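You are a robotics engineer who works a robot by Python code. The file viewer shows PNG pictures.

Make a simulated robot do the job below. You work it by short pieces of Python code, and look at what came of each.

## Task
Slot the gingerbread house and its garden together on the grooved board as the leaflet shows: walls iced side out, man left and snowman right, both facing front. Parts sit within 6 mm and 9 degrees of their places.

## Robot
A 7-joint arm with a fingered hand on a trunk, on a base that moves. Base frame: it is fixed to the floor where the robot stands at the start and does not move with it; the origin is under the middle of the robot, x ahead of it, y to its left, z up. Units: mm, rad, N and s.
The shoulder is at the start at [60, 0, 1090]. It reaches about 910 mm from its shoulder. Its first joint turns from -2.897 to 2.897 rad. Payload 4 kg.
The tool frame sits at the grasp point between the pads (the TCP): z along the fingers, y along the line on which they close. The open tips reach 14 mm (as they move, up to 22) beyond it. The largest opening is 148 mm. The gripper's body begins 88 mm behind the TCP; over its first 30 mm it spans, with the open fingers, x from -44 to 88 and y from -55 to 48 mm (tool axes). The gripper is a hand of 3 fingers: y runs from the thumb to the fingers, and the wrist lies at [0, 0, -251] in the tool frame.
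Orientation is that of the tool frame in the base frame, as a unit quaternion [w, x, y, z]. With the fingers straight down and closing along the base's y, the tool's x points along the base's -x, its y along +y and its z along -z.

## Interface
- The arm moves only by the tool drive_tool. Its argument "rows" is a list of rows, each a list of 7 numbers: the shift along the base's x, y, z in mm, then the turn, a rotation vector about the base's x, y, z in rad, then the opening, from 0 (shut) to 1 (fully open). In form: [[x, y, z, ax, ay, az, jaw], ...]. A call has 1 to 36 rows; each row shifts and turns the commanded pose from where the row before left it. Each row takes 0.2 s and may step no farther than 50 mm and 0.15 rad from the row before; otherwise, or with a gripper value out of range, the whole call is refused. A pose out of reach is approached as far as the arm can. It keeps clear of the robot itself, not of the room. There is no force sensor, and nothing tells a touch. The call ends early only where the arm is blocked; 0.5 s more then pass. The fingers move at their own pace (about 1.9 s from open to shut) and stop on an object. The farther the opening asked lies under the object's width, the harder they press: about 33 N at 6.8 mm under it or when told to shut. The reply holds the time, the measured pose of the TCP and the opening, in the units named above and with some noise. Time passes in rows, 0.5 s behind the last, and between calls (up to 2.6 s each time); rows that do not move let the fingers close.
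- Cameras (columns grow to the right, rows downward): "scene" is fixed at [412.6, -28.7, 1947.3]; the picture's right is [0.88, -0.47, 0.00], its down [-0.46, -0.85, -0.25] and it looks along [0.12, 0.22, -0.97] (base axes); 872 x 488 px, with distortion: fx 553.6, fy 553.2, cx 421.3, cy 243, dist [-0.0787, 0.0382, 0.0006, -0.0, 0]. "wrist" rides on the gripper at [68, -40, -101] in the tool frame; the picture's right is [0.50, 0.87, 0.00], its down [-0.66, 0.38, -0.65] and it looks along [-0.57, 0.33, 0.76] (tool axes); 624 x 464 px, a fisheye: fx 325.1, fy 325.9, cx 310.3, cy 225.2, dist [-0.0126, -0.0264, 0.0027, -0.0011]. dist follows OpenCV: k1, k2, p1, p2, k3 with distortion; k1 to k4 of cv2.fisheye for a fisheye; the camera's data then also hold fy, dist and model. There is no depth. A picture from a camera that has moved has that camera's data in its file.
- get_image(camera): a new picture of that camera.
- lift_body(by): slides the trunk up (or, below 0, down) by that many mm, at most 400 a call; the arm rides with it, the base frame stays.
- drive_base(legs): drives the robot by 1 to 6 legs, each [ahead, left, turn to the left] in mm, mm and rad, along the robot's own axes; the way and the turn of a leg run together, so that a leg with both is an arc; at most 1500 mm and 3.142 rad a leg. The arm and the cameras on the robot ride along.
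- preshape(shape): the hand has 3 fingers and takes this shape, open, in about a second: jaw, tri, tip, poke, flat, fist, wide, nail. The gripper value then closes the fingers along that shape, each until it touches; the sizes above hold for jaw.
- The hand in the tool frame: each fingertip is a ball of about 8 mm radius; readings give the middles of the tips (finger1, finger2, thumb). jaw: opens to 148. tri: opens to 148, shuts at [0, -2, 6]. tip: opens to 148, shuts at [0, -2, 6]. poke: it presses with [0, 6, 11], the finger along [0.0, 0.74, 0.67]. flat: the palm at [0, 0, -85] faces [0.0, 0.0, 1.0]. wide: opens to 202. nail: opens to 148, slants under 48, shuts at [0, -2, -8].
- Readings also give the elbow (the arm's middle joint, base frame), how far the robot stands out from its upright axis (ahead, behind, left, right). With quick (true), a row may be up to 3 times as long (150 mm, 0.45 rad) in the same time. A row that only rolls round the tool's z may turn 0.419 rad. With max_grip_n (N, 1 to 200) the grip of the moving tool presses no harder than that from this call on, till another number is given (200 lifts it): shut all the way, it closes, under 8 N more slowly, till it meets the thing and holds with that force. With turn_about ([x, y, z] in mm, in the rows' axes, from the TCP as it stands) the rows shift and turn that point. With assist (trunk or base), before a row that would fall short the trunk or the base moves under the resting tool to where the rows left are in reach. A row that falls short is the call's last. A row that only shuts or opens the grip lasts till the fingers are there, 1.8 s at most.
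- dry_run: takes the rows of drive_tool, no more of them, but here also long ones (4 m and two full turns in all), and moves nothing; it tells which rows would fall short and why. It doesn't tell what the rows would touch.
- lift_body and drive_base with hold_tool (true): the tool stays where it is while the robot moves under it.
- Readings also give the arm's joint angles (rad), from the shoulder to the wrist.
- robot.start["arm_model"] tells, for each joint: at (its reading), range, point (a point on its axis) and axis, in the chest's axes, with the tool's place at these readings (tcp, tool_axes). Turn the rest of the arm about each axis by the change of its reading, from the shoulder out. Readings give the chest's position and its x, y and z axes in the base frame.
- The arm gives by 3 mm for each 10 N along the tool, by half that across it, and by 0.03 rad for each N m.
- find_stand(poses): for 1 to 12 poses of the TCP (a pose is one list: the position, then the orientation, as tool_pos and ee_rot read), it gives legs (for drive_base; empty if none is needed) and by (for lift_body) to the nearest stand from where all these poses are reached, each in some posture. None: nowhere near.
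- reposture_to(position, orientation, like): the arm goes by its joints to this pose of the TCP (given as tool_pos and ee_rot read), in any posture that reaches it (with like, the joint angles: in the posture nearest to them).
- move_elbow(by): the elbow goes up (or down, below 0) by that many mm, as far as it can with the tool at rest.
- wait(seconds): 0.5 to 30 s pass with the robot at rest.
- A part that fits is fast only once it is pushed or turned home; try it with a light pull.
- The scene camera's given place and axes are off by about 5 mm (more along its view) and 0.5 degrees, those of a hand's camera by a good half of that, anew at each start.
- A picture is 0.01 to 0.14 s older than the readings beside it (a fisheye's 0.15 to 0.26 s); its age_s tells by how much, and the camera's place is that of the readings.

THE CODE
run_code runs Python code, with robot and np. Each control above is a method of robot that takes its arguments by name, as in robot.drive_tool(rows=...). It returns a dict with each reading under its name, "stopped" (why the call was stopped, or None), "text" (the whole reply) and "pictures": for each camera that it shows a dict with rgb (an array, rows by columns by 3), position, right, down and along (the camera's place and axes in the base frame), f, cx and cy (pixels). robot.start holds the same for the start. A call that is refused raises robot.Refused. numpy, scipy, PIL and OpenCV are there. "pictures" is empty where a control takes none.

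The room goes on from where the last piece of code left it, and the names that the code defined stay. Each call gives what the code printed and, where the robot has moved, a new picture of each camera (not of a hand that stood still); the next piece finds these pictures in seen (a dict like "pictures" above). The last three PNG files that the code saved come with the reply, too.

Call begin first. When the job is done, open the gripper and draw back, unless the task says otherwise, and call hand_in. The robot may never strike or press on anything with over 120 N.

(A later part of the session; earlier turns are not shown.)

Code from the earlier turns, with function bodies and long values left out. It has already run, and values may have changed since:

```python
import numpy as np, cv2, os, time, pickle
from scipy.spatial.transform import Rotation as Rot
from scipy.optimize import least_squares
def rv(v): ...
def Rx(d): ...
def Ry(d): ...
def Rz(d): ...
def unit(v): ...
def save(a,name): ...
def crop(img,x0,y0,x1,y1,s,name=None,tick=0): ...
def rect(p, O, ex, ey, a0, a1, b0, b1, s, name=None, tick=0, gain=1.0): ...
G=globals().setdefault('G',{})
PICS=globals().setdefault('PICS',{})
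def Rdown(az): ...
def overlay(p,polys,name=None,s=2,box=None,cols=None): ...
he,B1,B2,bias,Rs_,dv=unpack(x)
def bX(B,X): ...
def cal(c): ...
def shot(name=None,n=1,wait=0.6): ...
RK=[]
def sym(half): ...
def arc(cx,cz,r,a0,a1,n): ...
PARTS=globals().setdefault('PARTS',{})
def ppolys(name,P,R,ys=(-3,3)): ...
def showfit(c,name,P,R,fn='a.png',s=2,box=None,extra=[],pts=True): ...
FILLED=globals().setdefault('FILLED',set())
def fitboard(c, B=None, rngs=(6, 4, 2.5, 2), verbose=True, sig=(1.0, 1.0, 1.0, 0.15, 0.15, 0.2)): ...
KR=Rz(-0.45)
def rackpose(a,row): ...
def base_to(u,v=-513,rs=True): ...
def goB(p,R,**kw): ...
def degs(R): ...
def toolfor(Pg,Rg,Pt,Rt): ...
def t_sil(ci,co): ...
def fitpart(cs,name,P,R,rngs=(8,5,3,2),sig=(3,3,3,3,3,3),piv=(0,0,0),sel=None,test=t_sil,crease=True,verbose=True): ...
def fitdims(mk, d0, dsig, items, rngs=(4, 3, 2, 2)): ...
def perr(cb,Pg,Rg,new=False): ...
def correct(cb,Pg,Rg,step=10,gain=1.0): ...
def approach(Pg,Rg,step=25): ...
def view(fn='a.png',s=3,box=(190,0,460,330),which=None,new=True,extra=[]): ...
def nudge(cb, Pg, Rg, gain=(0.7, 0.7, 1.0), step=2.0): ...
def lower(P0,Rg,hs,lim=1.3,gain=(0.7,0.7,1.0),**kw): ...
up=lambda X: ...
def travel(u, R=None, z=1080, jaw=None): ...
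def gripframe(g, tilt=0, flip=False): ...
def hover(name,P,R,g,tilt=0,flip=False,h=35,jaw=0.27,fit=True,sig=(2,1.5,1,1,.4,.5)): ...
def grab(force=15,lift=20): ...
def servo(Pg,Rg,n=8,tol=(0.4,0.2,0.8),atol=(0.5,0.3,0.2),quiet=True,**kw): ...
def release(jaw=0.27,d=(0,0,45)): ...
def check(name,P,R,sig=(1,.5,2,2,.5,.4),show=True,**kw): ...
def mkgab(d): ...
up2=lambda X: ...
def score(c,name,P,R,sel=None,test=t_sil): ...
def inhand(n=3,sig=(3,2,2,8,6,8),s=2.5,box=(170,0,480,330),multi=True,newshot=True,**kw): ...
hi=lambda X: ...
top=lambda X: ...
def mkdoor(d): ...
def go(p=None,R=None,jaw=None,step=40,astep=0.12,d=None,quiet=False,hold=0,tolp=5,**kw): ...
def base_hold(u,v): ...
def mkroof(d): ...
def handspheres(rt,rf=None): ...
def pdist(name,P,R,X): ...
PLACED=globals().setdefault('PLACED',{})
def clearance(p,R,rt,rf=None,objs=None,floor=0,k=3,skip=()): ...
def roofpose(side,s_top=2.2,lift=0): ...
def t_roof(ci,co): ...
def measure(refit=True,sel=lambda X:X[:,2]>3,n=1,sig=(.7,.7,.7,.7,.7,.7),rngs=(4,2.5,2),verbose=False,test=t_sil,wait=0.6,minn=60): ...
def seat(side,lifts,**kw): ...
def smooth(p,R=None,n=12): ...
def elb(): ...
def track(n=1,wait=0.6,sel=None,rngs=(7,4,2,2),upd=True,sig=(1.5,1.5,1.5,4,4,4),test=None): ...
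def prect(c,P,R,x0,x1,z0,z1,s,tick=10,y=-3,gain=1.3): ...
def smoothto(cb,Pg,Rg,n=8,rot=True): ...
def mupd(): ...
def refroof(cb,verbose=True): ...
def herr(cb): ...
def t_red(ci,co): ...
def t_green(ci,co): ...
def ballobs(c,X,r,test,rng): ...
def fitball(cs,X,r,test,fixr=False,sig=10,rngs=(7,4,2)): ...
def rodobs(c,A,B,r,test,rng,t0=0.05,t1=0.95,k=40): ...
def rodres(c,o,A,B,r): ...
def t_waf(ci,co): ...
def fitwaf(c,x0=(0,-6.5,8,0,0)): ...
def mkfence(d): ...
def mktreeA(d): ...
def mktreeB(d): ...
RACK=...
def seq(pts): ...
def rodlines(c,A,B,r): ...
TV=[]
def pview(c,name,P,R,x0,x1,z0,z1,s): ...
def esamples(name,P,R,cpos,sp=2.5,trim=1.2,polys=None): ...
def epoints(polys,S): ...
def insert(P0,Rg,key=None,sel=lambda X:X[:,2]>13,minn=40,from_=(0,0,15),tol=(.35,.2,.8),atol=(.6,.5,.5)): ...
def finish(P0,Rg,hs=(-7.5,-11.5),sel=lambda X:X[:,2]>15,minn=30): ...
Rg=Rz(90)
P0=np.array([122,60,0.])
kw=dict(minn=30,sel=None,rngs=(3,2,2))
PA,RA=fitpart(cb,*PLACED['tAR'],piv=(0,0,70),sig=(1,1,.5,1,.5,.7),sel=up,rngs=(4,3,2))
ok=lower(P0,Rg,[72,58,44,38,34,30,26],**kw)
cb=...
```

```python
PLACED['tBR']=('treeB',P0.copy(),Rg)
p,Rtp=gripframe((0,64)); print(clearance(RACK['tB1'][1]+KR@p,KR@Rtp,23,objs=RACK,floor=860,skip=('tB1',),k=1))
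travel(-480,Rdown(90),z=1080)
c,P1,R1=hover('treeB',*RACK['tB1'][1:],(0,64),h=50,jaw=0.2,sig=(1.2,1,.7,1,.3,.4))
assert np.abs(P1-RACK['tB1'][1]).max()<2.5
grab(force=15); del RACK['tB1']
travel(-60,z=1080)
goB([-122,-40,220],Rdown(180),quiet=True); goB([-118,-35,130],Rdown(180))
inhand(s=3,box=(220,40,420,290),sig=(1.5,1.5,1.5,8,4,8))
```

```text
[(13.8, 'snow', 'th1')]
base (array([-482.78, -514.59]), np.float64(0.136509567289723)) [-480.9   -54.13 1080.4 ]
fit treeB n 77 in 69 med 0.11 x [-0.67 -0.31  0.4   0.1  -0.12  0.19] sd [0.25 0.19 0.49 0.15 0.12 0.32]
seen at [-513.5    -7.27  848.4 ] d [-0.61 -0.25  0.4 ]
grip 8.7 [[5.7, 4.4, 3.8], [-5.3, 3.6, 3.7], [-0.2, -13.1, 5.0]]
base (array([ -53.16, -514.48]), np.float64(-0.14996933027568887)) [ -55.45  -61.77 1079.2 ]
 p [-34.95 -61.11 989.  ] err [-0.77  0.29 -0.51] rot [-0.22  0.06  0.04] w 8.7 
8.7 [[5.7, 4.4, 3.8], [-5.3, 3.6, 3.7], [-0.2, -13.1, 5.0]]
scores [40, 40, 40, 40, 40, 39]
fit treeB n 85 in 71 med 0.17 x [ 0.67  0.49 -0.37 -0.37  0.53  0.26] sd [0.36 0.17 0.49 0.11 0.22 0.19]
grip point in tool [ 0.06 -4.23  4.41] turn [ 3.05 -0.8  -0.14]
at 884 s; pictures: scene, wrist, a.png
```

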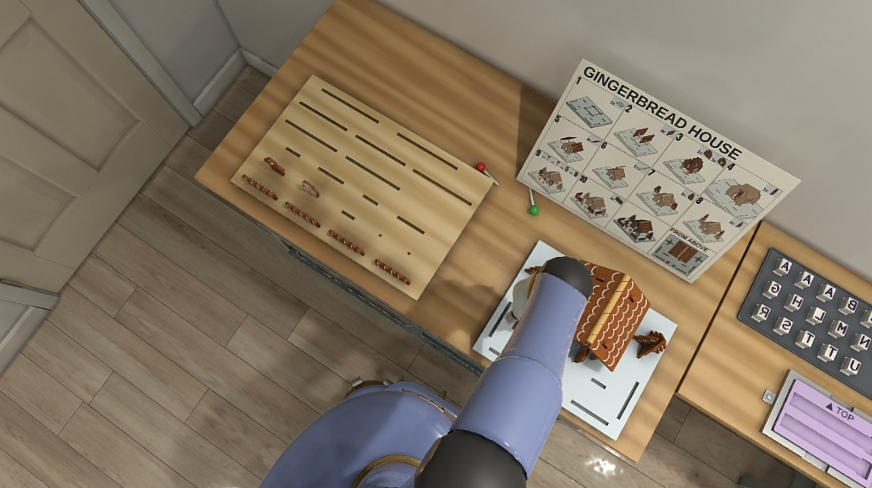

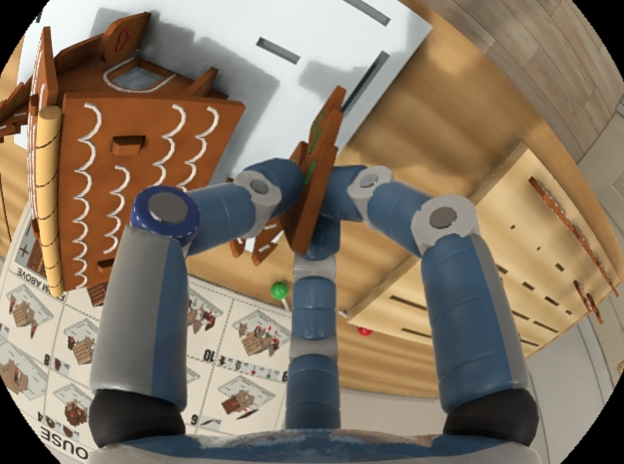

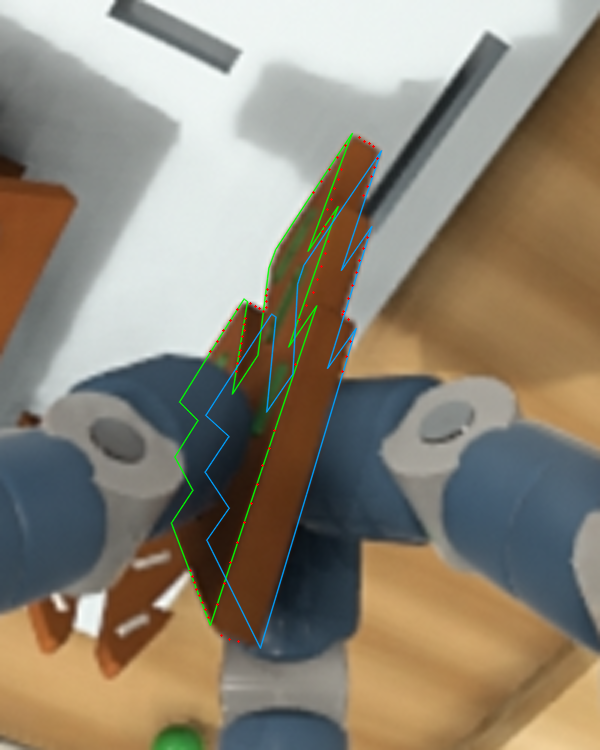

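```python
P0=np.array([-122,60,0.]); Rg=Rz(90); kw=dict(minn=15,sel=None,rngs=(3,2,2))
go(d=[0,0,35],quiet=True); approach(P0+[0,0,95],Rg); cb=measure(verbose=True,**kw)
PA,RA=fitpart(cb,*PLACED['tAL'],piv=(0,0,70),sig=(1,1,.5,1,.5,.7),sel=up,rngs=(4,3,2)); q=PA+RA@[0,0,70]; print(q)
assert np.abs(q[:2]-P0[:2]).max()<1.5
correct(cb,P0+[0,0,84],Rg); servo(P0+[0,0,84],Rg,tol=(.6,.5,1),atol=(.6,.5,.5),**kw)
ok=lower(P0,Rg,[72,58,44,38,34,30,26.3],gain=(.5,.5,1),**kw)
if ok:
    go(jaw=0.17,quiet=True); robot.wait(seconds=0.5); go(d=[0,0,45],step=10,quiet=True)
    c=shot(None,2); cb=fitboard(c,verbose=False); G['cb']=cb
    P1,R1=fitpart(cb,'treeB',P0,Rg,piv=(0,0,40),sig=(1,1,2,3,3,8),rngs=(5,3,2)); print(P1,degs(Rg.T@R1)); PLACED['tBL']=('treeB',P0.copy(),Rg)
    save(np.hstack([overlay(cb,ppolys('treeB',P0,Rg),None,3,(250,40,400,220)),crop(cb['rgb'],250,40,400,220,3)]),'a.png')
else: view(s=3,box=(230,40,420,260),extra=ppolys(*PLACED['tAL']),new=False)
```

```text
board n 58 in 58 med 0.05 x [ 0.02  0.05 -0.58 -0.    0.05  0.07] sd [0.37 0.61 0.99]
fit treeB n 90 in 80 med 0.18 x [0.09 0.02 0.21 0.06 0.1  0.11] sd [0.25 0.11 0.36 0.09 0.15 0.16]
fit treeA n 89 in 81 med 0.15 x [-0.46 -0.36  0.32  0.18  0.1  -0.06] sd [0.09 0.17 0.44 0.18 0.19 0.33]
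[-122.46   59.64   58.32]
 servo 0 err [ 0.21 -0.34  0.21] [0.09 0.05 0.24] slip [0.   0.12 0.19 0.07 0.09 0.08] nb 58
 h 72 err [-0.28 -0.41 -0.34] [0.05 0.07 0.24] slip [0.01 0.11 0.21 0.08 0.02 0.03] part [-0.26 -0.3  -0.13]
 h 58 err [0.03 0.75 0.34] [0.07 0.11 0.26] slip [0.02 0.14 0.19 0.1  0.04 0.14] part [0.05 0.89 0.53]
 h 44 err [ 0.57  0.24 -0.64] [0.01 0.1  0.29] slip [ 0.01  0.2   0.33  0.15 -0.02  0.24] part [ 0.57  0.44 -0.31]
 h 38 err [-0.03 -0.1   0.16] [0.03 0.08 0.3 ] slip [0.05 0.13 0.15 0.09 0.03 0.06] part [0.02 0.03 0.31]
 h 34 err [ 0.41 -0.34  0.31] [0.44 0.06 0.24] slip [ 0.05  0.1   0.18  0.08 -0.    0.  ] part [ 0.46 -0.25  0.49]
 h 30 err [-0.41 -0.53  0.58] [0.05 0.05 0.26] slip [ 0.04  0.11  0.19  0.09  0.   -0.02] part [-0.37 -0.42  0.77]
 h 26.3 err [-0.26  0.68 -0.09] [0.01 0.07 0.28] slip [ 0.05  0.17  0.47  0.13 -0.09  0.33] part [-0.21  0.86  0.37]
fit treeB n 61 in 54 med 0.14 x [-0.7   0.8   0.91  0.89 -0.44 -0.21] sd [0.28 0.16 0.78 0.13 0.21 0.31]
[-123.42   59.61    0.91] [ 0.89 -0.44 -0.21]
at 905 s; pictures: scene, wrist, a.png
```

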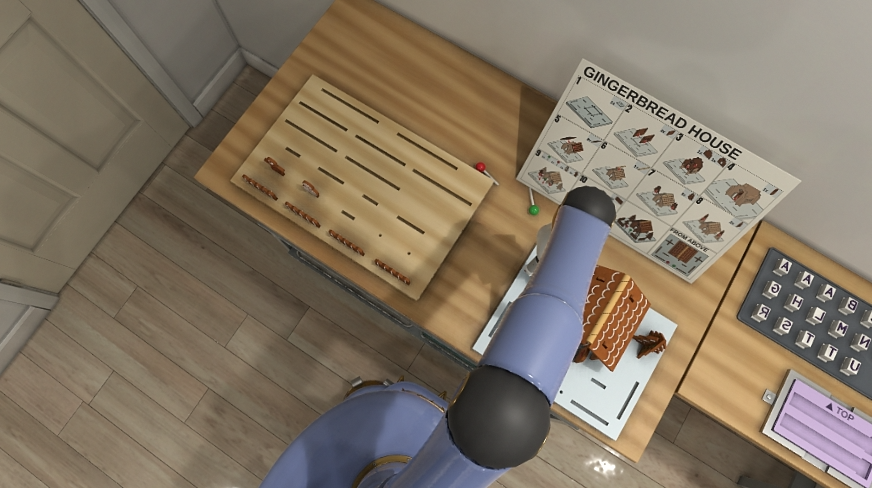

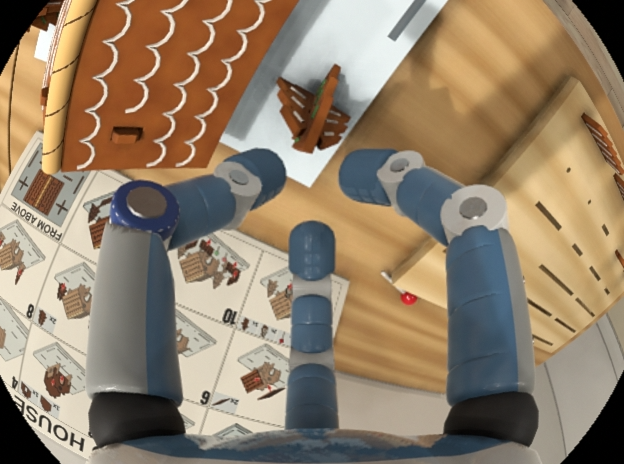

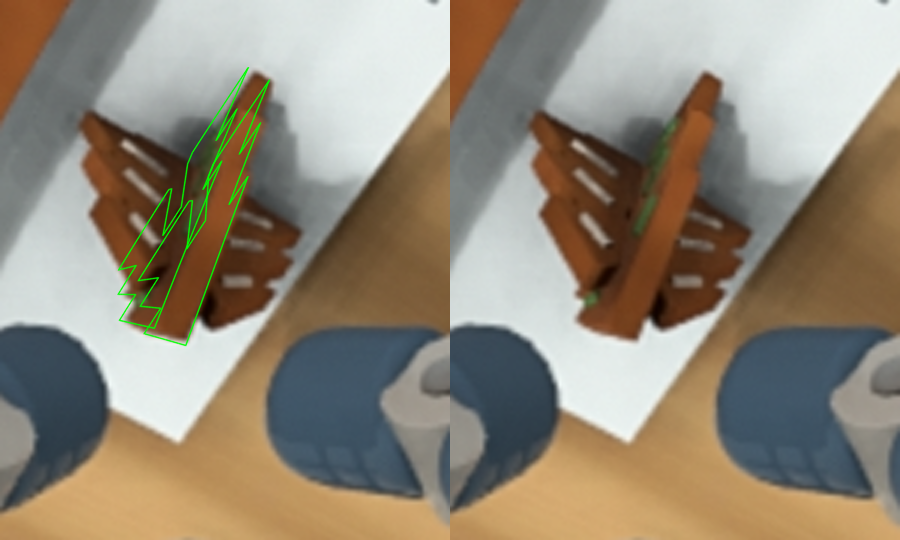

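```python
def mkman(d):
    w0,w1,za,zb,ax,hz,hr,nk=d; r=(zb-za)/2
    return [sym([(15,0),(w0,13),(w1,za),(ax-r,za)]+arc(ax-r,za+r,r,-45,45,3)+[(ax-r,zb),(nk,zb+1)]+arc(0,hz,hr,-40,90,6))]
def mksnow(d):
    bz,br,hz,hr=d
    return [sym([(15,0),(15,bz-np.sqrt(br*br-225))]+arc(0,bz,br,-15,55,5)+arc(0,hz,hr,-45,90,6))]
rs=(1.5,1,.5,1,.3,.4)
dm,pm=fitdims(mkman,[15,10.5,40,52,25,66,11.5,8],[.5,1,1,1,1,1,1,1],[(c_,*rackpose(-213,1),rs,up,t_sil) for c_ in (TV[0],TV[2],RK[1])]); PARTS['man']=mkman(dm)
ds,ps=fitdims(mksnow,[31,18.3,57.5,12.3],[1,1,1,1],[(c_,*rackpose(-123,1),rs,up,t_sil) for c_ in (TV[0],TV[2],RK[1],RK[0])]); PARTS['snow']=mksnow(ds)
for name,side,gz in (('man',-1,46),('snow',1,38)):
    for flip in (False,True):
        out=[]
        for tl in (0,15,25,35,45):
            p,Rtp=gripframe((0,gz),tl*side,flip); Pq=np.array([80*side,-55,-12.])
            out.append((tl,clearance(Pq+p,Rtp,19,k=1)[0],clearance(RACK[name][1]+KR@p,KR@Rtp,22,objs=RACK,floor=860,skip=(name,),k=1)[0][:2]))
        print(name,flip,out)
```

```text
dims [16.2  10.59 39.91 52.01 25.25 65.98 11.67  7.39] sd [0.15 0.13 0.5  0.46 0.1  0.48 0.12 0.71] n [61, 57, 57]
[[-0.94  0.09  0.51  0.12  0.05 -0.03]
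 [ 0.07  0.16 -0.31  0.18  0.01 -0.08]
 [ 0.21  0.16  0.02  0.09  0.04 -0.11]]
dims [31.24 19.13 57.53 13.25] sd [0.57 0.12 0.58 0.13] n [20, 18, 9, 12]
[[-0.57  0.02  0.11 -0.28  0.07 -0.03]
 [ 0.25 -0.44 -0.07 -0.12 -0.01  0.01]
 [ 0.1   0.11 -0.01 -0.1   0.01  0.02]
 [-0.29  0.3   0.03  0.13 -0.04 -0.01]]
man False [(0, (-13.4, 'roofL', 'f20'), (15.4, 'fen1')), (15, (-10.7, 'roofL', 'f21'), (14.6, 'fen1')), (25, (-6.7, 'roofL', 'f21'), (14.2, 'fen1')), (35, (-4.7, 'roofL', 'f21'), (13.8, 'fen1')), (45, (-2.9, 'roofL', 'f21'), (11.6, 'fen1'))]
man True [(0, (-7.5, 'roofL', 'th1'), (23.0, 'fen1')), (15, (-2.1, 'roofL', 'th1'), (20.0, 'fen1')), (25, (1.8, 'roofL', 'th1'), (17.0, 'floor')), (35, (5.7, 'roofL', 'th1'), (14.3, 'floor')), (45, (8.8, 'roofL', 'th1'), (11.8, 'floor'))]
snow False [(0, (-12.5, 'roofR', 'f10'), (10.6, 'fen2')), (15, (-13.0, 'roofR', 'f11'), (11.3, 'fen2')), (25, (-8.5, 'roofR', 'f11'), (9.0, 'floor')), (35, (-6.7, 'roofR', 'f11'), (6.3, 'floor')), (45, (-4.8, 'roofR', 'f11'), (3.8, 'floor'))]
snow True [(0, (-8.6, 'roofR', 'th1'), (17.0, 'floor')), (15, (-0.1, 'roofR', 'th1'), (12.1, 'floor')), (25, (5.2, 'roofR', 'th1'), (9.0, 'floor')), (35, (7.7, 'floor', 'f12'), (6.3, 'floor')), (45, (5.7, 'floor', 'f12'), (3.8, 'floor'))]
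at 905 s; pictures: none, as the robot has not moved
```

```python
lib19 = r'''
AM=robot.start['arm_model']
def fk(q):
    R=np.eye(3); t=np.zeros(3); pts=[]
    for i in range(7):
        a=np.array(AM['axis'][i]); p=np.array(AM['point'][i]); Ri=rv(unit(a)*(q[i]-AM['at'][i]))
        pts.append(R@p+t); t=t+R@(p-Ri@p); R=R@Ri
    return R@np.array(AM['tcp'])+t,R@np.array(AM['tool_axes']).T,pts
def ik(p,R,base,q0=(0,0.4,0,1.7,0,1.0,0),j3=0.0,cz=1128):
    C=np.array([[0,1,0],[-1,0,0],[0,0,1.]]).T   # chest axes in the table frame
    pc=C.T@(np.asarray(p,float)-[base[0],base[1],cz]); Rc=C.T@R; best=None
    for j7 in (-2,0,2):
        q=np.array(q0,float); q[6]=j7
        f=lambda q:np.concatenate([(fk(q)[0]-pc)/100,Rot.from_matrix(fk(q)[1]@Rc.T).as_rotvec(),[q[2]-j3]])
        s=least_squares(f,q)
        if best is None or s.cost<best.cost-1e-9: best=s
    q=best.x.copy(); q[6]=(q[6]+np.pi)%(2*np.pi)-np.pi; return q,round(best.cost,5)
'''
open('lib19.py','w').write(lib19); exec(lib19)
for name,side,gz,tl in (('man',-1,46,-35),('snow',1,38,28)):
    p,Rtp=gripframe((0,gz),tl,True)
    for P_,bus in ((RACK[name][1]+p,(-800,-650,-500,-350)),(bX(G['B'],np.array([80*side,-55,-12.])+p),(-250,-100,50,200))):
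        for bu in bus: print(name,P_.round(),bu,*ik(P_,Rtp,(bu,-560)))
```

```text
man [-616.  -62.  898.] -800 [ 0.09  0.7   0.    1.91 -0.99  0.75 -2.41] 0.0
man [-616.  -62.  898.] -650 [-0.25  0.72 -0.    1.86 -0.79  0.9  -2.29] 0.0
man [-616.  -62.  898.] -500 [-0.54  0.83 -0.    1.61 -0.58  1.12 -2.23] 0.0
man [-616.  -62.  898.] -350 [-0.75  1.07 -0.    1.1  -0.44  1.43 -2.22] 0.0
man [  1. -85. 898.] -250 [ 0.25  0.68  0.    1.96 -1.11  0.67 -2.43] 0.0
man [  1. -85. 898.] -100 [-0.1   0.66  0.    2.   -0.92  0.8  -2.27] 0.0
man [  1. -85. 898.] 50 [-0.44  0.73 -0.    1.84 -0.68  0.98 -2.2 ] 0.0
man [  1. -85. 898.] 200 [-0.69  0.9  -0.    1.47 -0.49  1.23 -2.18] 0.0
snow [-521.  -63.  890.] -800 [ 0.74  1.03 -0.    1.17  0.37  1.31  2.24] 0.0
snow [-521.  -63.  890.] -650 [ 0.51  0.8  -0.    1.65  0.5   1.01  2.29] 0.0
snow [-521.  -63.  890.] -500 [0.22 0.69 0.   1.88 0.68 0.81 2.38] 0.0
snow [-521.  -63.  890.] -350 [-0.12  0.68 -0.    1.91  0.84  0.68  2.56] 0.0
snow [166. -88. 890.] -250 [0.91 1.48 0.   0.22 0.3  1.79 2.25] 0.00077
snow [166. -88. 890.] -100 [0.75 0.95 0.   1.34 0.37 1.23 2.2 ] 0.0
snow [166. -88. 890.] 50 [0.52 0.74 0.   1.77 0.53 0.95 2.25] 0.0
snow [166. -88. 890.] 200 [ 0.2   0.64 -0.    1.99  0.73  0.76  2.34] 0.0
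at 905 s; pictures: none, as the robot has not moved
```

```python
travel(-600,Rdown(180),z=1060)
c,P1,R1=hover('man',*RACK['man'][1:],(0,46),tilt=-35,flip=True,h=48,jaw=0.2,sig=(1,1,.7,1,.3,.4)); print(elb(),G['r']['joint angles'])
showfit(c,'man',P1,R1,s=2.5,box=(200,0,440,240));
```

```text
base (array([-597.45, -510.75]), np.float64(-0.20726510978877125)) [-599.41  -57.88 1059.3 ]
fit man n 40 in 40 med 0.10 x [-0.41  0.03 -1.24  0.27  0.   -0.13] sd [0.14 0.14 0.52 0.21 0.26 0.17]
seen at [-613.41  -58.25  846.76] d [-0.41  0.17 -1.24]
[-641.34 -244.64 1395.6 ] [-0.166, 0.569, 0.272, 1.983, -0.82, 1.073, -2.142]
at 917 s; pictures: scene, wrist, a.png
```

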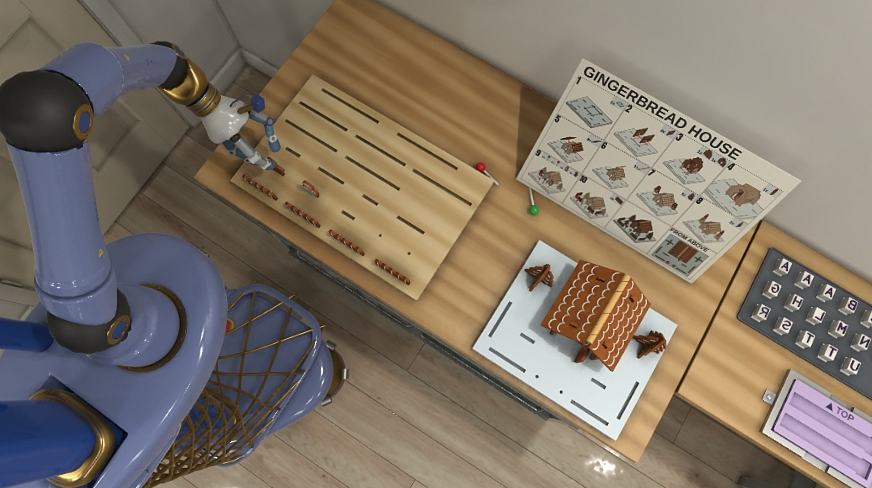

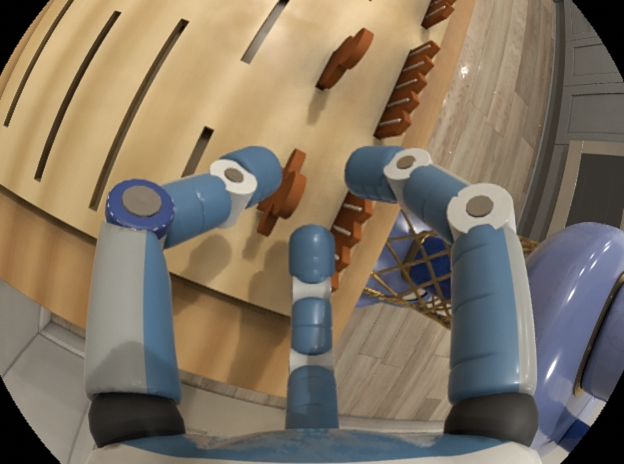

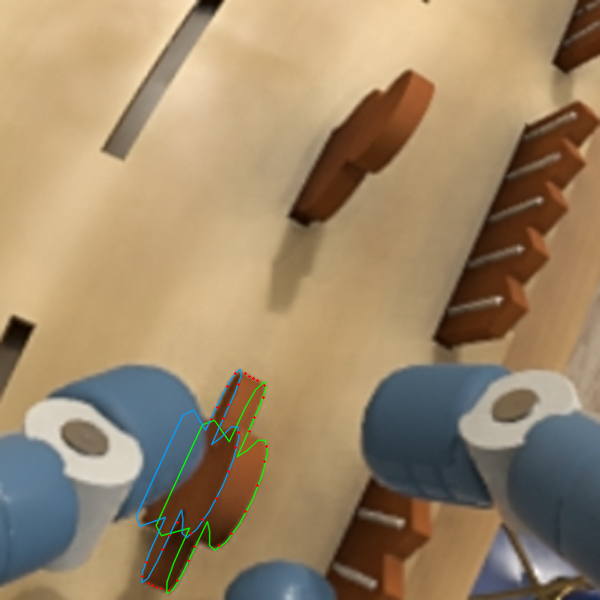

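```python
for name,side,gz in (('man',-1,66),('snow',1,57.5),('snow',1,60)):
    for dep in (12,8):
        out=[]
        for tl in (0,10,20,30):
            p,Rtp=gripframe((0,gz),tl*side,False); Pq=np.array([80*side,-55,-dep])
            out.append((tl,clearance(Pq+p,Rtp,11.5,7,k=1)[0],clearance(Pq+p,Rtp,17,k=1)[0][0]))
        print(name,gz,dep,out)
```

```text
man 66 12 [(0, (-3.0, 'roofL', 'f21'), -8.9), (10, (1.8, 'roofL', 'f21'), -3.8), (20, (4.2, 'roofL', 'f21'), -1.1), (30, (5.9, 'roofL', 'f22'), 1.0)]
man 66 8 [(0, (-0.7, 'roofL', 'f21'), -6.8), (10, (3.5, 'roofL', 'f21'), -2.4), (20, (5.8, 'roofL', 'f22'), 0.4), (30, (7.3, 'roofL', 'f22'), 2.3)]
snow 57.5 12 [(0, (-7.6, 'roofR', 'f10'), -13.0), (10, (-2.1, 'roofR', 'f11'), -7.5), (20, (1.2, 'roofR', 'f11'), -3.9), (30, (3.1, 'roofR', 'f11'), -1.7)]
snow 57.5 8 [(0, (-5.5, 'roofR', 'f11'), -10.6), (10, (-0.3, 'roofR', 'f11'), -5.7), (20, (2.6, 'roofR', 'f11'), -2.5), (30, (4.4, 'roofR', 'f11'), -0.4)]
snow 60 12 [(0, (-6.4, 'roofR', 'f11'), -11.7), (10, (-0.9, 'roofR', 'f11'), -6.3), (20, (2.0, 'roofR', 'f11'), -3.1), (30, (3.8, 'roofR', 'f11'), -0.8)]
snow 60 8 [(0, (-4.1, 'roofR', 'f11'), -9.6), (10, (0.8, 'roofR', 'f11'), -4.9), (20, (3.5, 'roofR', 'f11'), -1.8), (30, (5.2, 'roofR', 'f12'), 0.4)]
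at 917 s; pictures: none, as the robot has not moved
```

```python
go(d=[0,0,70],quiet=True); go([-613,-60,1030],Rdown(180),quiet=True)
c,P1,R1=hover('man',*RACK['man'][1:],(0,66),tilt=-30,h=36,jaw=0.2,sig=(1,1,.7,1,.3,.4))
assert np.abs(P1-RACK['man'][1]).max()<2.5
grab(force=15); del RACK['man']
p,Rtp=gripframe((0,66),-30)
go(d=[0,0,110],quiet=True); base_to(20,-560)
goB([-90,-85,200],Rtp,quiet=True); goB([-95,-85,100],Rtp)
inhand(s=3.5,box=(230,20,430,250),sig=(1.5,1.5,1.5,8,4,8))
```

```text
fit man n 61 in 59 med 0.09 x [-0.14  0.   -0.27  0.01  0.11 -0.29] sd [0.31 0.11 0.29 0.12 0.22 0.15]
seen at [-613.19  -58.42  847.73] d [-0.2   0.01 -0.27]
grip 9.6 [[6.4, 4.5, 2.7], [-6.2, 5.2, 3.7], [-0.6, -10.5, 5.2]]
base (array([  24.64, -552.24]), np.float64(0.36569268534205246)) [   5.95 -100.68 1047.  ]
 p [ -11.8  -112.68  959.4 ] err [ 0.2  -0.91 -0.11] rot [-0.04 -0.19  0.07] w 9.1 
9.1 [[6.3, 3.9, 3.5], [-6.1, 3.9, 3.9], [0.3, -12.5, 5.5]]
scores [45, 43, 43, 43, 43, 43]
fit man n 72 in 72 med 0.17 x [ 0.38  0.2  -0.3  -0.02 -0.64 -0.22] sd [0.47 0.16 0.42 0.12 0.24 0.17]
grip point in tool [-0.67 -3.84  4.98] turn [ 1.69 -0.85  1.66]
at 938 s; pictures: scene, wrist, a.png
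```

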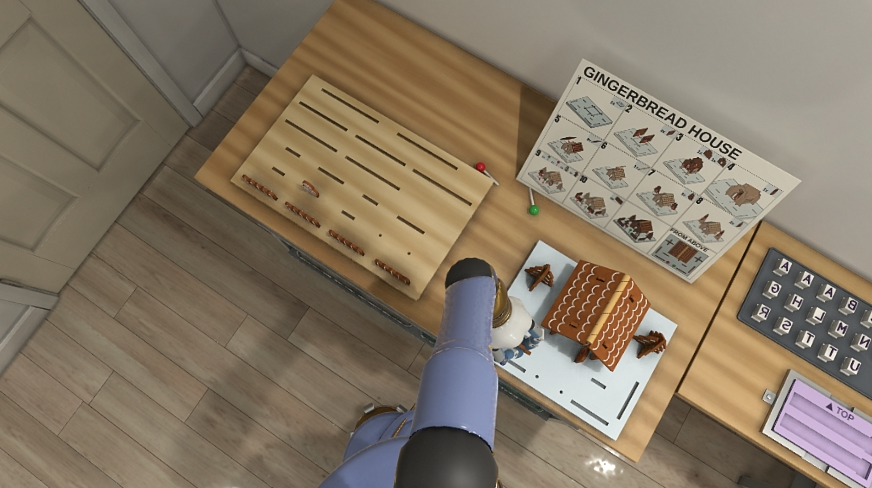

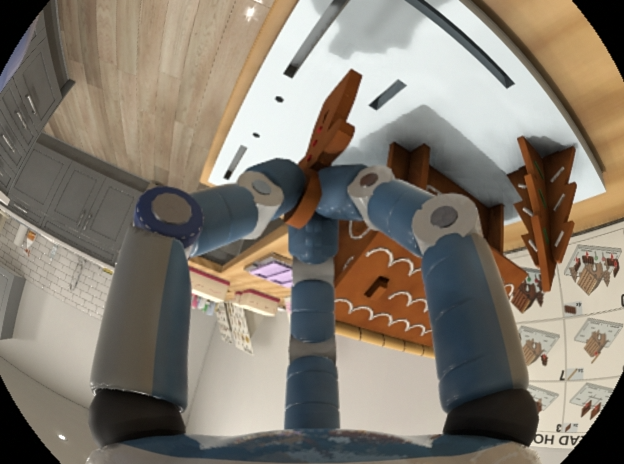

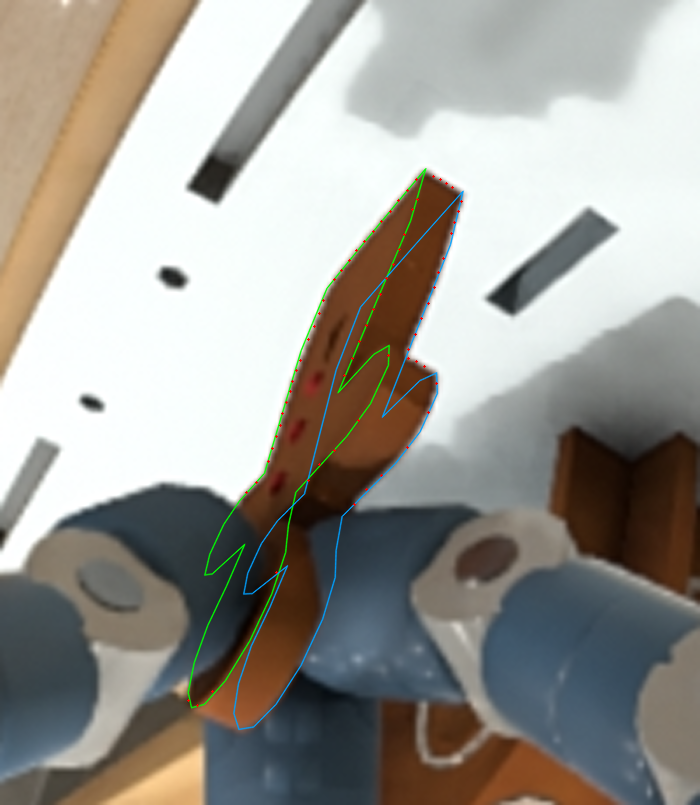

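```python
P0=np.array([-80,-55,0.]); Rg=np.eye(3)
pt,Rt_=toolfor(P0-[0,0,9],Rg,G['Pt'],G['Rt']); print(clearance(pt,Rt_,12,7,k=2),clearance(pt,Rt_,16.5,k=2))
ok=insert(P0,Rg,from_=(0,-8,15),sel=lambda X:X[:,2]>8) and finish(P0,Rg,hs=(-6.5,-9))
if ok:
    go(jaw=0.125,quiet=True); go(d=-G['R'][:,2]*30,step=6,quiet=True); go(d=[-10,-25,25],quiet=True); FILLED.add('man'); PLACED['man']=('man',P0-[0,0,12],Rg)
    c=shot(None,2); cb=fitboard(c,verbose=False); P1,R1=fitpart(cb,'man',P0-[0,0,12],Rg,sig=(1,.5,3,3,1,1),sel=up); print(P1)
    save(np.hstack([crop(cb['rgb'],300,20,500,200,3),pview(cb,'man',P0-[0,0,12],Rg,-35,35,0,90,6)]),'a.png')
else: view(s=3,box=(250,20,420,240),which=['man'],new=False)
```

```text
[(6.1, 'roofL', 'f22'), (24.4, 'wallL', 'f21')] [(1.4, 'roofL', 'f22'), (17.8, 'wallL', 'f22')]
 servo 0 err [ 0.05 -0.15 -0.52] [-0.15  0.12 -0.12] slip [-0.15  0.14 -0.02  0.21  0.07 -0.1 ] nb 185
 h 1 err [-0.09 -0.03  0.22] [-0.14  0.14 -0.11] slip [-0.16  0.14 -0.02  0.21  0.08 -0.1 ] part [-0.25  0.11  0.2 ]
 h -1.5 err [-0.21 -0.02  0.79] [-0.12  0.13 -0.11] slip [-0.22  0.12  0.02  0.21  0.11 -0.06] part [-0.43  0.1   0.81]
 h -4 err [ 0.2  -0.17  0.63] [-0.07  0.13 -0.1 ] slip [-0.    0.29  0.25  0.38  0.14 -0.43] part [0.2  0.12 0.87]
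 h -6.5 err [1.02 0.25 2.1 ] [-0.06  0.06 -0.1 ] slip [-0.06  0.02  0.67  0.12  0.56 -0.62] part [0.96 0.27 2.77]
contact?
at 946 s; pictures: scene, wrist, a.png
```

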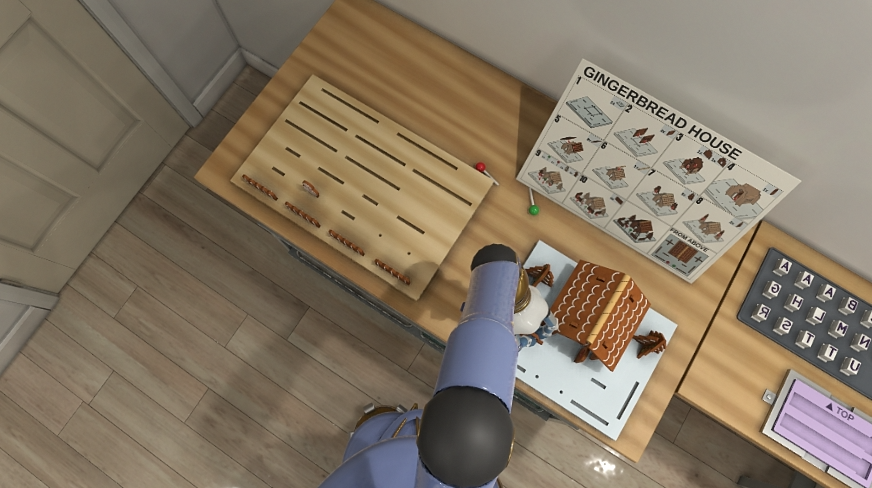

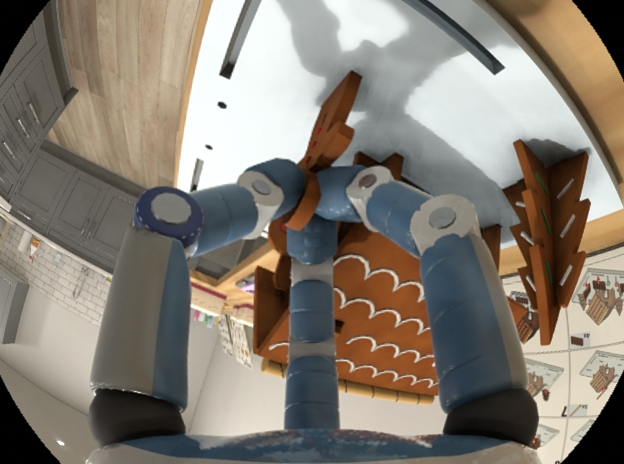

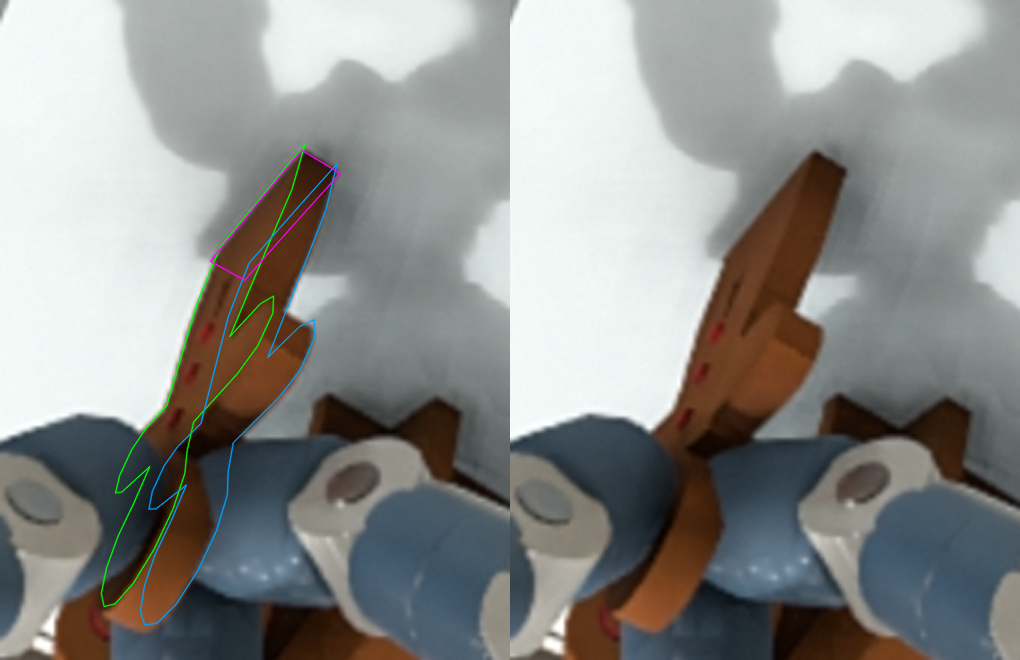

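```python
print(G['c']['tips'].tolist(),clearance(G['cb']['P'],G['cb']['R'],12,7,k=2))
go(d=[-0.5,0,1.8],quiet=True); cb=measure(sel=up); print(perr(cb,P0,Rg),G['slip'],G['c']['tips'].tolist())
go(jaw=0.135,quiet=True); c=shot(None,2); cb=fitboard(c,verbose=False); print(c['tips'].tolist())
save(np.hstack([overlay(cb,ppolys('man',P0-[0,0,h],Rg,ys=(3,)),None,3,(260,30,400,250)) for h in (4,12)]),'a.png')
```

```text
[[5.7, 4.1, 4.1], [-6.9, 4.5, 3.6], [0.3, -12.5, 5.5]] [(7.1, 'roofL', 'f22'), (24.8, 'wallL', 'f21')]
(array([ 0.01, -0.16, -3.77]), array([-0.05,  0.04, -0.1 ])) [ 0.37  0.31  0.49  0.4  -0.04 -0.47] [[5.7, 4.1, 4.1], [-6.9, 4.5, 3.6], [0.3, -12.5, 5.5]]
[[14.3, 8.6, 5.4], [-14.9, 8.6, 5.6], [-0.6, -17.8, 5.9]]
at 949 s; pictures: scene, wrist, a.png
```

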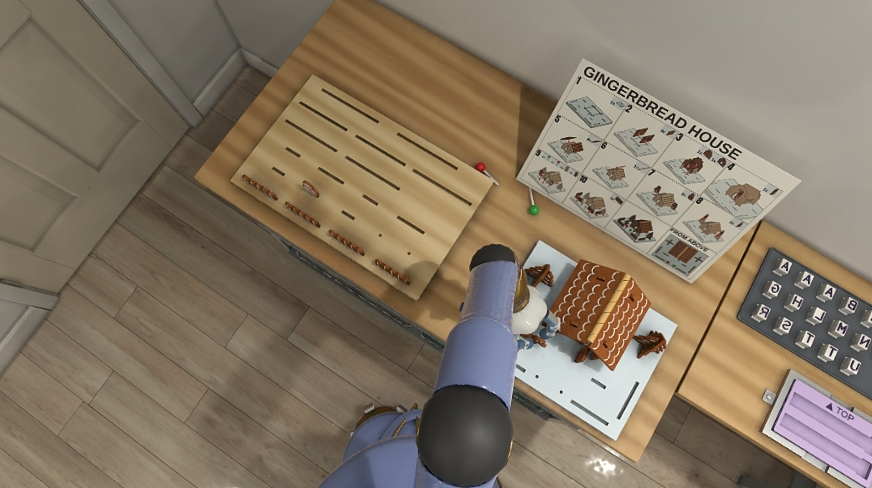

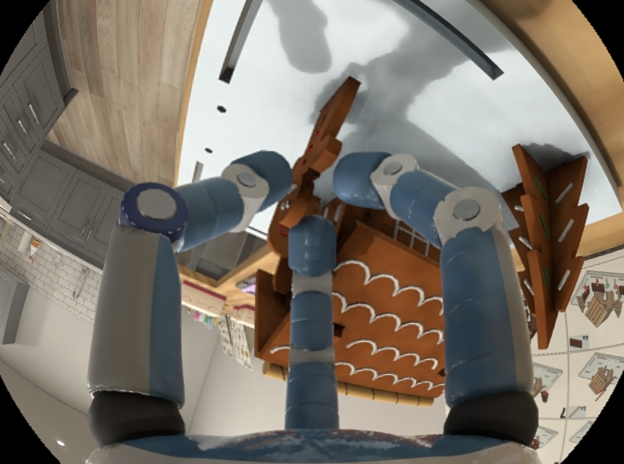

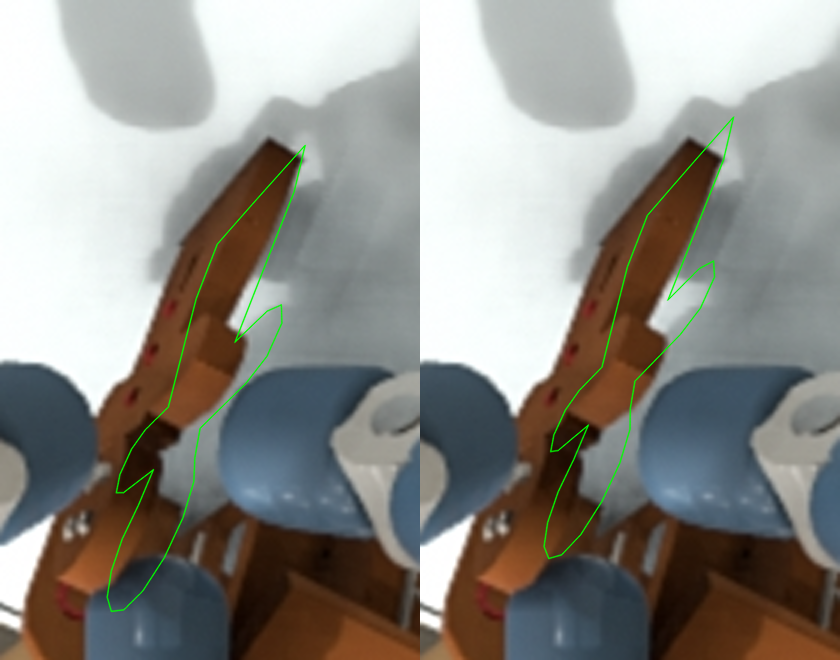

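```python
ims=[]
for k,cx,cy in (('door_done',80,-55),('cal3',-80,-55),('cal4',80,-55),('cal4',22,-29),('cal3',22,-29),('cal0',-80,-55)):
    c_=PICS[k]; c_=cal(c_) if 'P' not in c_ else c_
    q=fitboard(c_,B=(B1 if k.startswith('cal') else G['B']),verbose=False)
    ims.append(rect(q,[cx,cy,0],[1,0,0],[0,1,0],-22,22,22,-22,9,gain=1.6)); print(k,(q['position']-[cx,cy,0]).round())
save(np.vstack([np.hstack(ims[:3]),np.hstack(ims[3:])]),'a.png')
P1,R1=fitpart(cb,'man',P0-[0,0,4],Rx(5),sig=(1,1,3,5,3,3),sel=lambda X:X[:,2]>8,rngs=(8,5,3,2)); print(P1,degs(R1))
```

```text
door_done [  29. -134.  108.]
cal3 [ 62. -67. 169.]
cal4 [-55. -67. 170.]
cal4 [  3. -93. 170.]
cal3 [-40. -93. 169.]
cal0 [ 84. -16. 249.]
fit man n 56 in 51 med 0.10 x [ 0.42  0.44 -2.89 -4.12  9.78 -0.17] sd [0.88 0.21 0.74 0.29 0.96 0.22]
[-79.58 -54.3   -6.84] [0.87 9.78 0.26]
at 949 s; pictures: a.png
```

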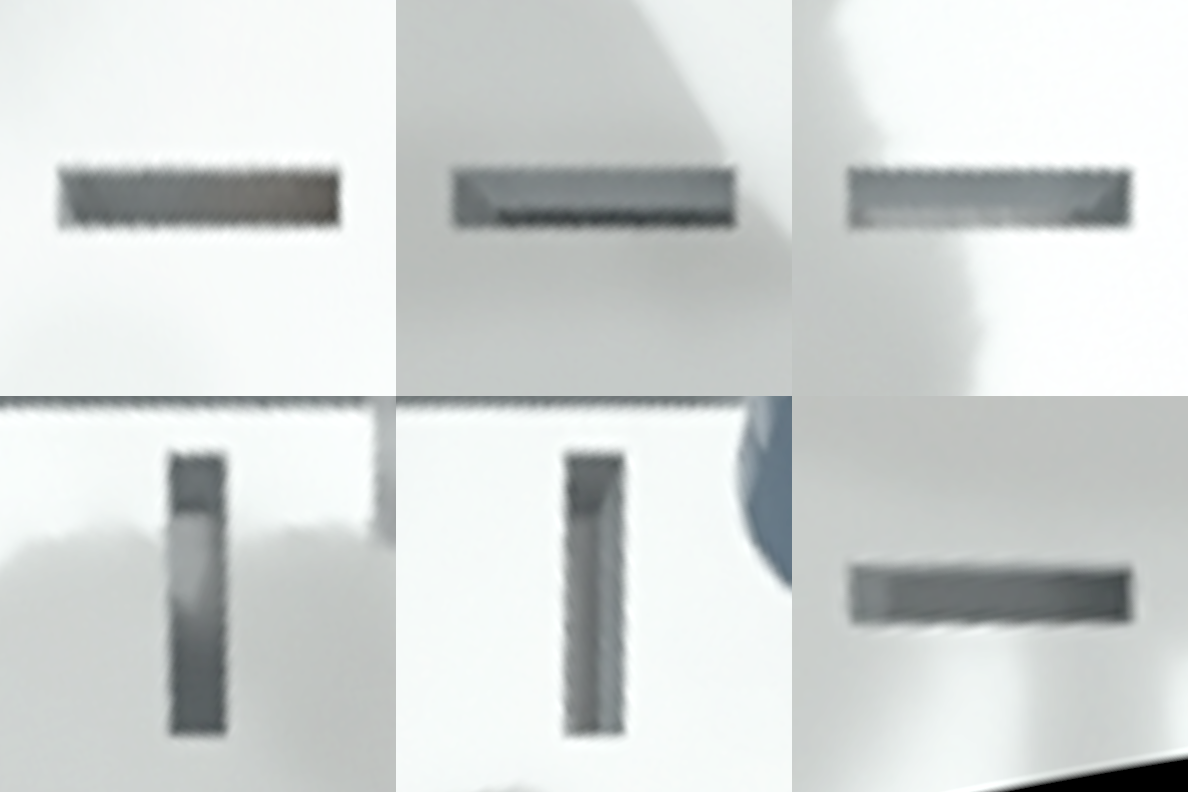

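```python
go(d=-G['R'][:,2]*30+[0,-2,0],step=4,quiet=True); go(d=[-5,-25,40],quiet=True)
FILLED.add('man')
goB([-75,-110,130],Rx(25)@Rdown(150),jaw=0.7,quiet=True)
c=shot('man1',3); cb=fitboard(c); G['cb']=cb
save(np.hstack([pview(cb,'man',P0-[0,0,12],Rg,-40,40,0,95,7),pview(TV[2],'man',*pm[1],-40,40,0,95,7)]),'a.png')
```

```text
board n 293 in 293 med 0.07 x [-0.21 -0.84 -0.14  0.    0.06  0.06] sd [0.27 0.11 0.2 ]
at 955 s; pictures: scene, wrist, a.png
```

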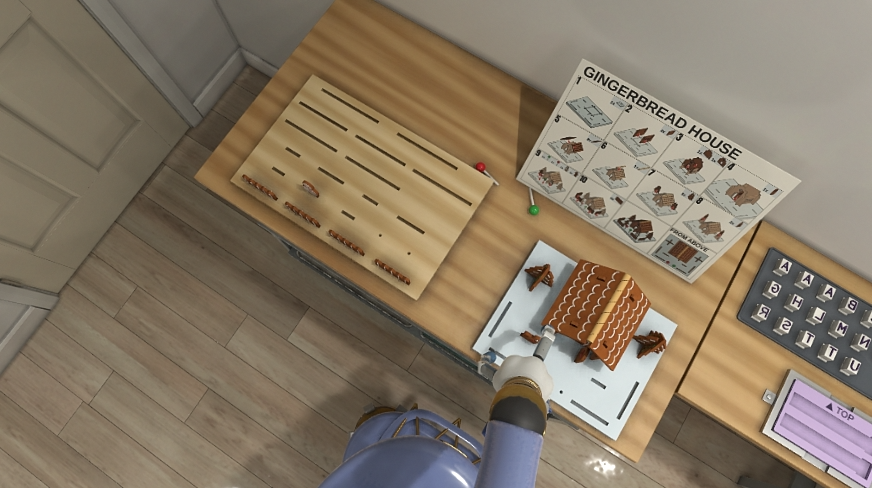

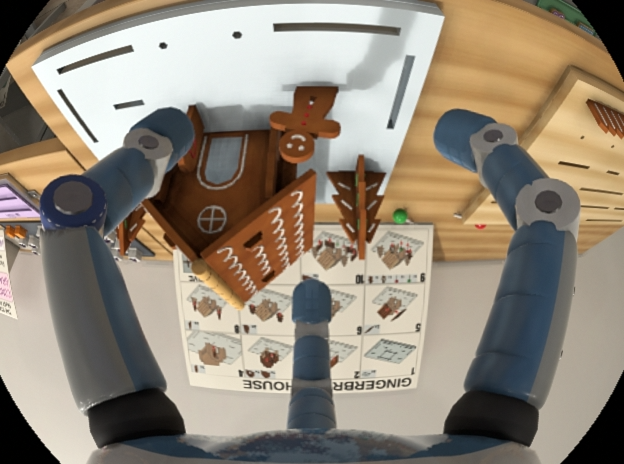

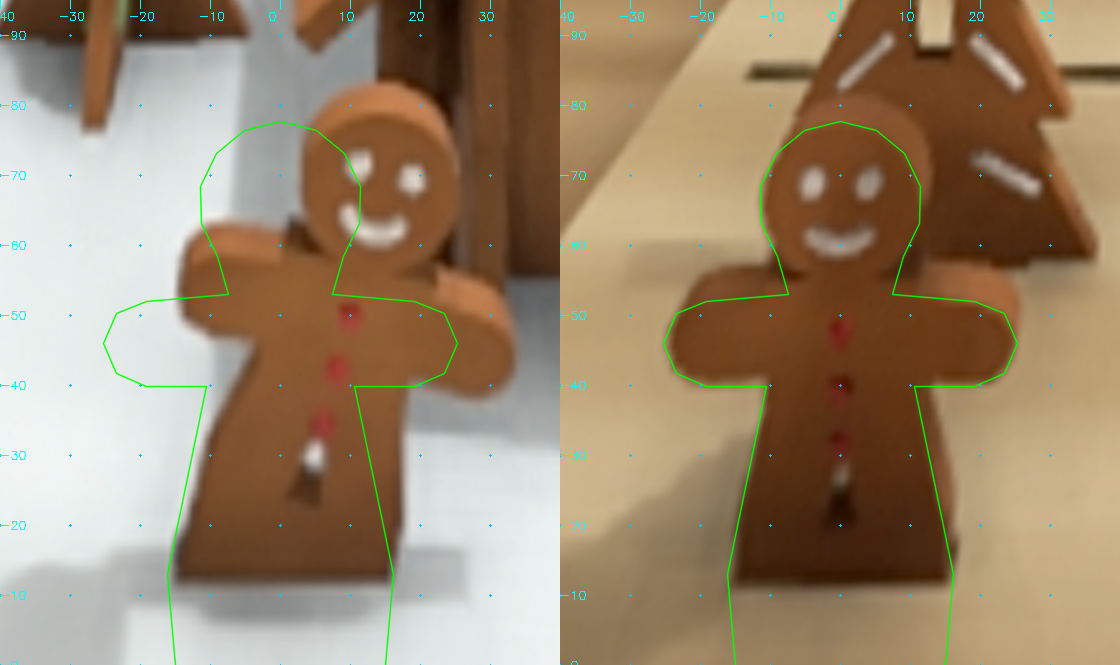

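```python
Pm,Rm=fitpart(cb,'man',P0+[0.5,0,-9],Ry(12),sig=(1,.5,2,2,3,1),sel=lambda X:X[:,2]>20,rngs=(5,3,2)); print(Pm,degs(Rm),Pm+Rm@[-19,0,52])
tmp=dict(PLACED); tmp['man']=('man',Pm,Rm)
Rp=Rdown(0); pa=np.array([-80-10.5,-55,53.7+6]); pb=np.array([-80-24,-55,47.7+6])
print(clearance(pa,Rp,6,objs=tmp,k=3),clearance(pb,Rp,6,k=3))
goB([-95,-70,170],Rdown(90),jaw=0,quiet=True,max_grip_n=10); goB([-92,-55,150],Rp,quiet=True); goB(pa+[-1,0,14],Rp,step=20,quiet=True)
c=shot(None,1); cb=fitboard(c); print(cb['P']-pa,c['tips'].tolist())
```

```text
fit man n 49 in 48 med 0.13 x [-2.03  0.33  0.17  0.34  1.75 -0.17] sd [0.21 0.42 0.49 0.6  0.26 0.5 ]
[-81.45 -54.67  -8.41] [ 0.32 13.75 -0.2 ] [-87.54 -54.93  46.61]
[(-0.7, 'man', 'f12'), (4.2, 'roofL', 'f11'), (22.0, 'gabF', 'f10')] [(9.2, 'roofL', 'f11'), (26.5, 'gabF', 'f11'), (31.3, 'wallL', 'f11')]
board n 109 in 95 med 0.10 x [-0.93  0.14  0.15  0.01  0.03  0.  ] sd [0.12 0.28 0.33]
[-2.36 -1.33 15.47] [[6.6, 3.3, 5.7], [-5.2, 2.7, 7.1], [-0.8, -7.5, 5.9]]
at 963 s; pictures: scene, wrist
```

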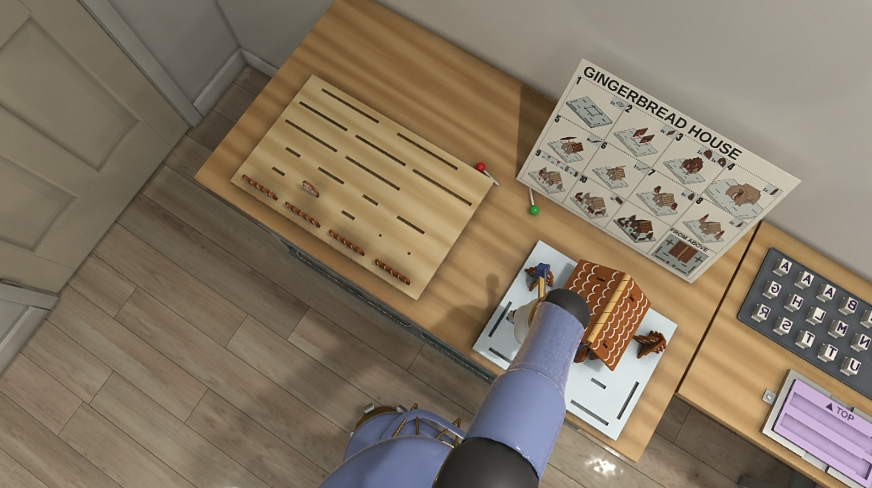

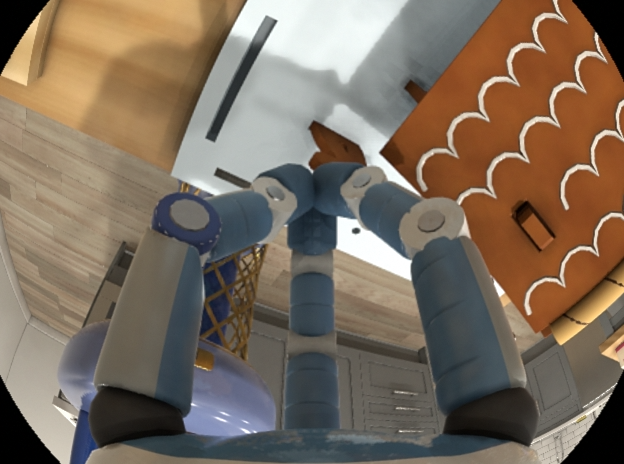

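```python
RB=Rz(G['B'][3])
go(d=RB@(pa+[-0.5,0,4]-cb['P']),step=5,quiet=True); cb=fitboard(shot(),verbose=False); print(cb['P']-pa)
go(d=RB@(pa+[-0.5,0,1]-cb['P']),step=3,quiet=True)
prev=pa+[-0.5,0,1]
for f in (0.25,0.5,0.75,1.0):
    q=pa+(pb-pa)*f; go(d=RB@(q-prev),step=2.5,quiet=True); prev=q; cb=fitboard(shot(),verbose=False); print(f,cb['P']-q)
    if cb['P'][2]-q[2]>3: break
go(d=[-4,0,10],step=5,quiet=True); go(d=[0,-10,60],quiet=True)
goB([-75,-90,150],Rdown(90),quiet=True); goB([-75,-110,130],Rx(25)@Rdown(150),jaw=0.7,quiet=True)
c=shot('man2',3); cb=fitboard(c); G['cb']=cb
save(pview(cb,'man',P0-[0,0,12],Rg,-40,40,0,95,6),'a.png')
```

```text
[-0.42  0.5   3.92]
0.25 [-0.3  -0.06  0.66]
0.5 [-0.67 -0.16  0.98]
0.75 [-0.11 -0.26  0.87]
1.0 [-0.24 -0.42  2.02]
board n 294 in 294 med 0.07 x [-0.89 -1.7   0.02  0.08  0.05  0.16] sd [0.28 0.11 0.21]
at 978 s; pictures: scene, wrist, a.png
```

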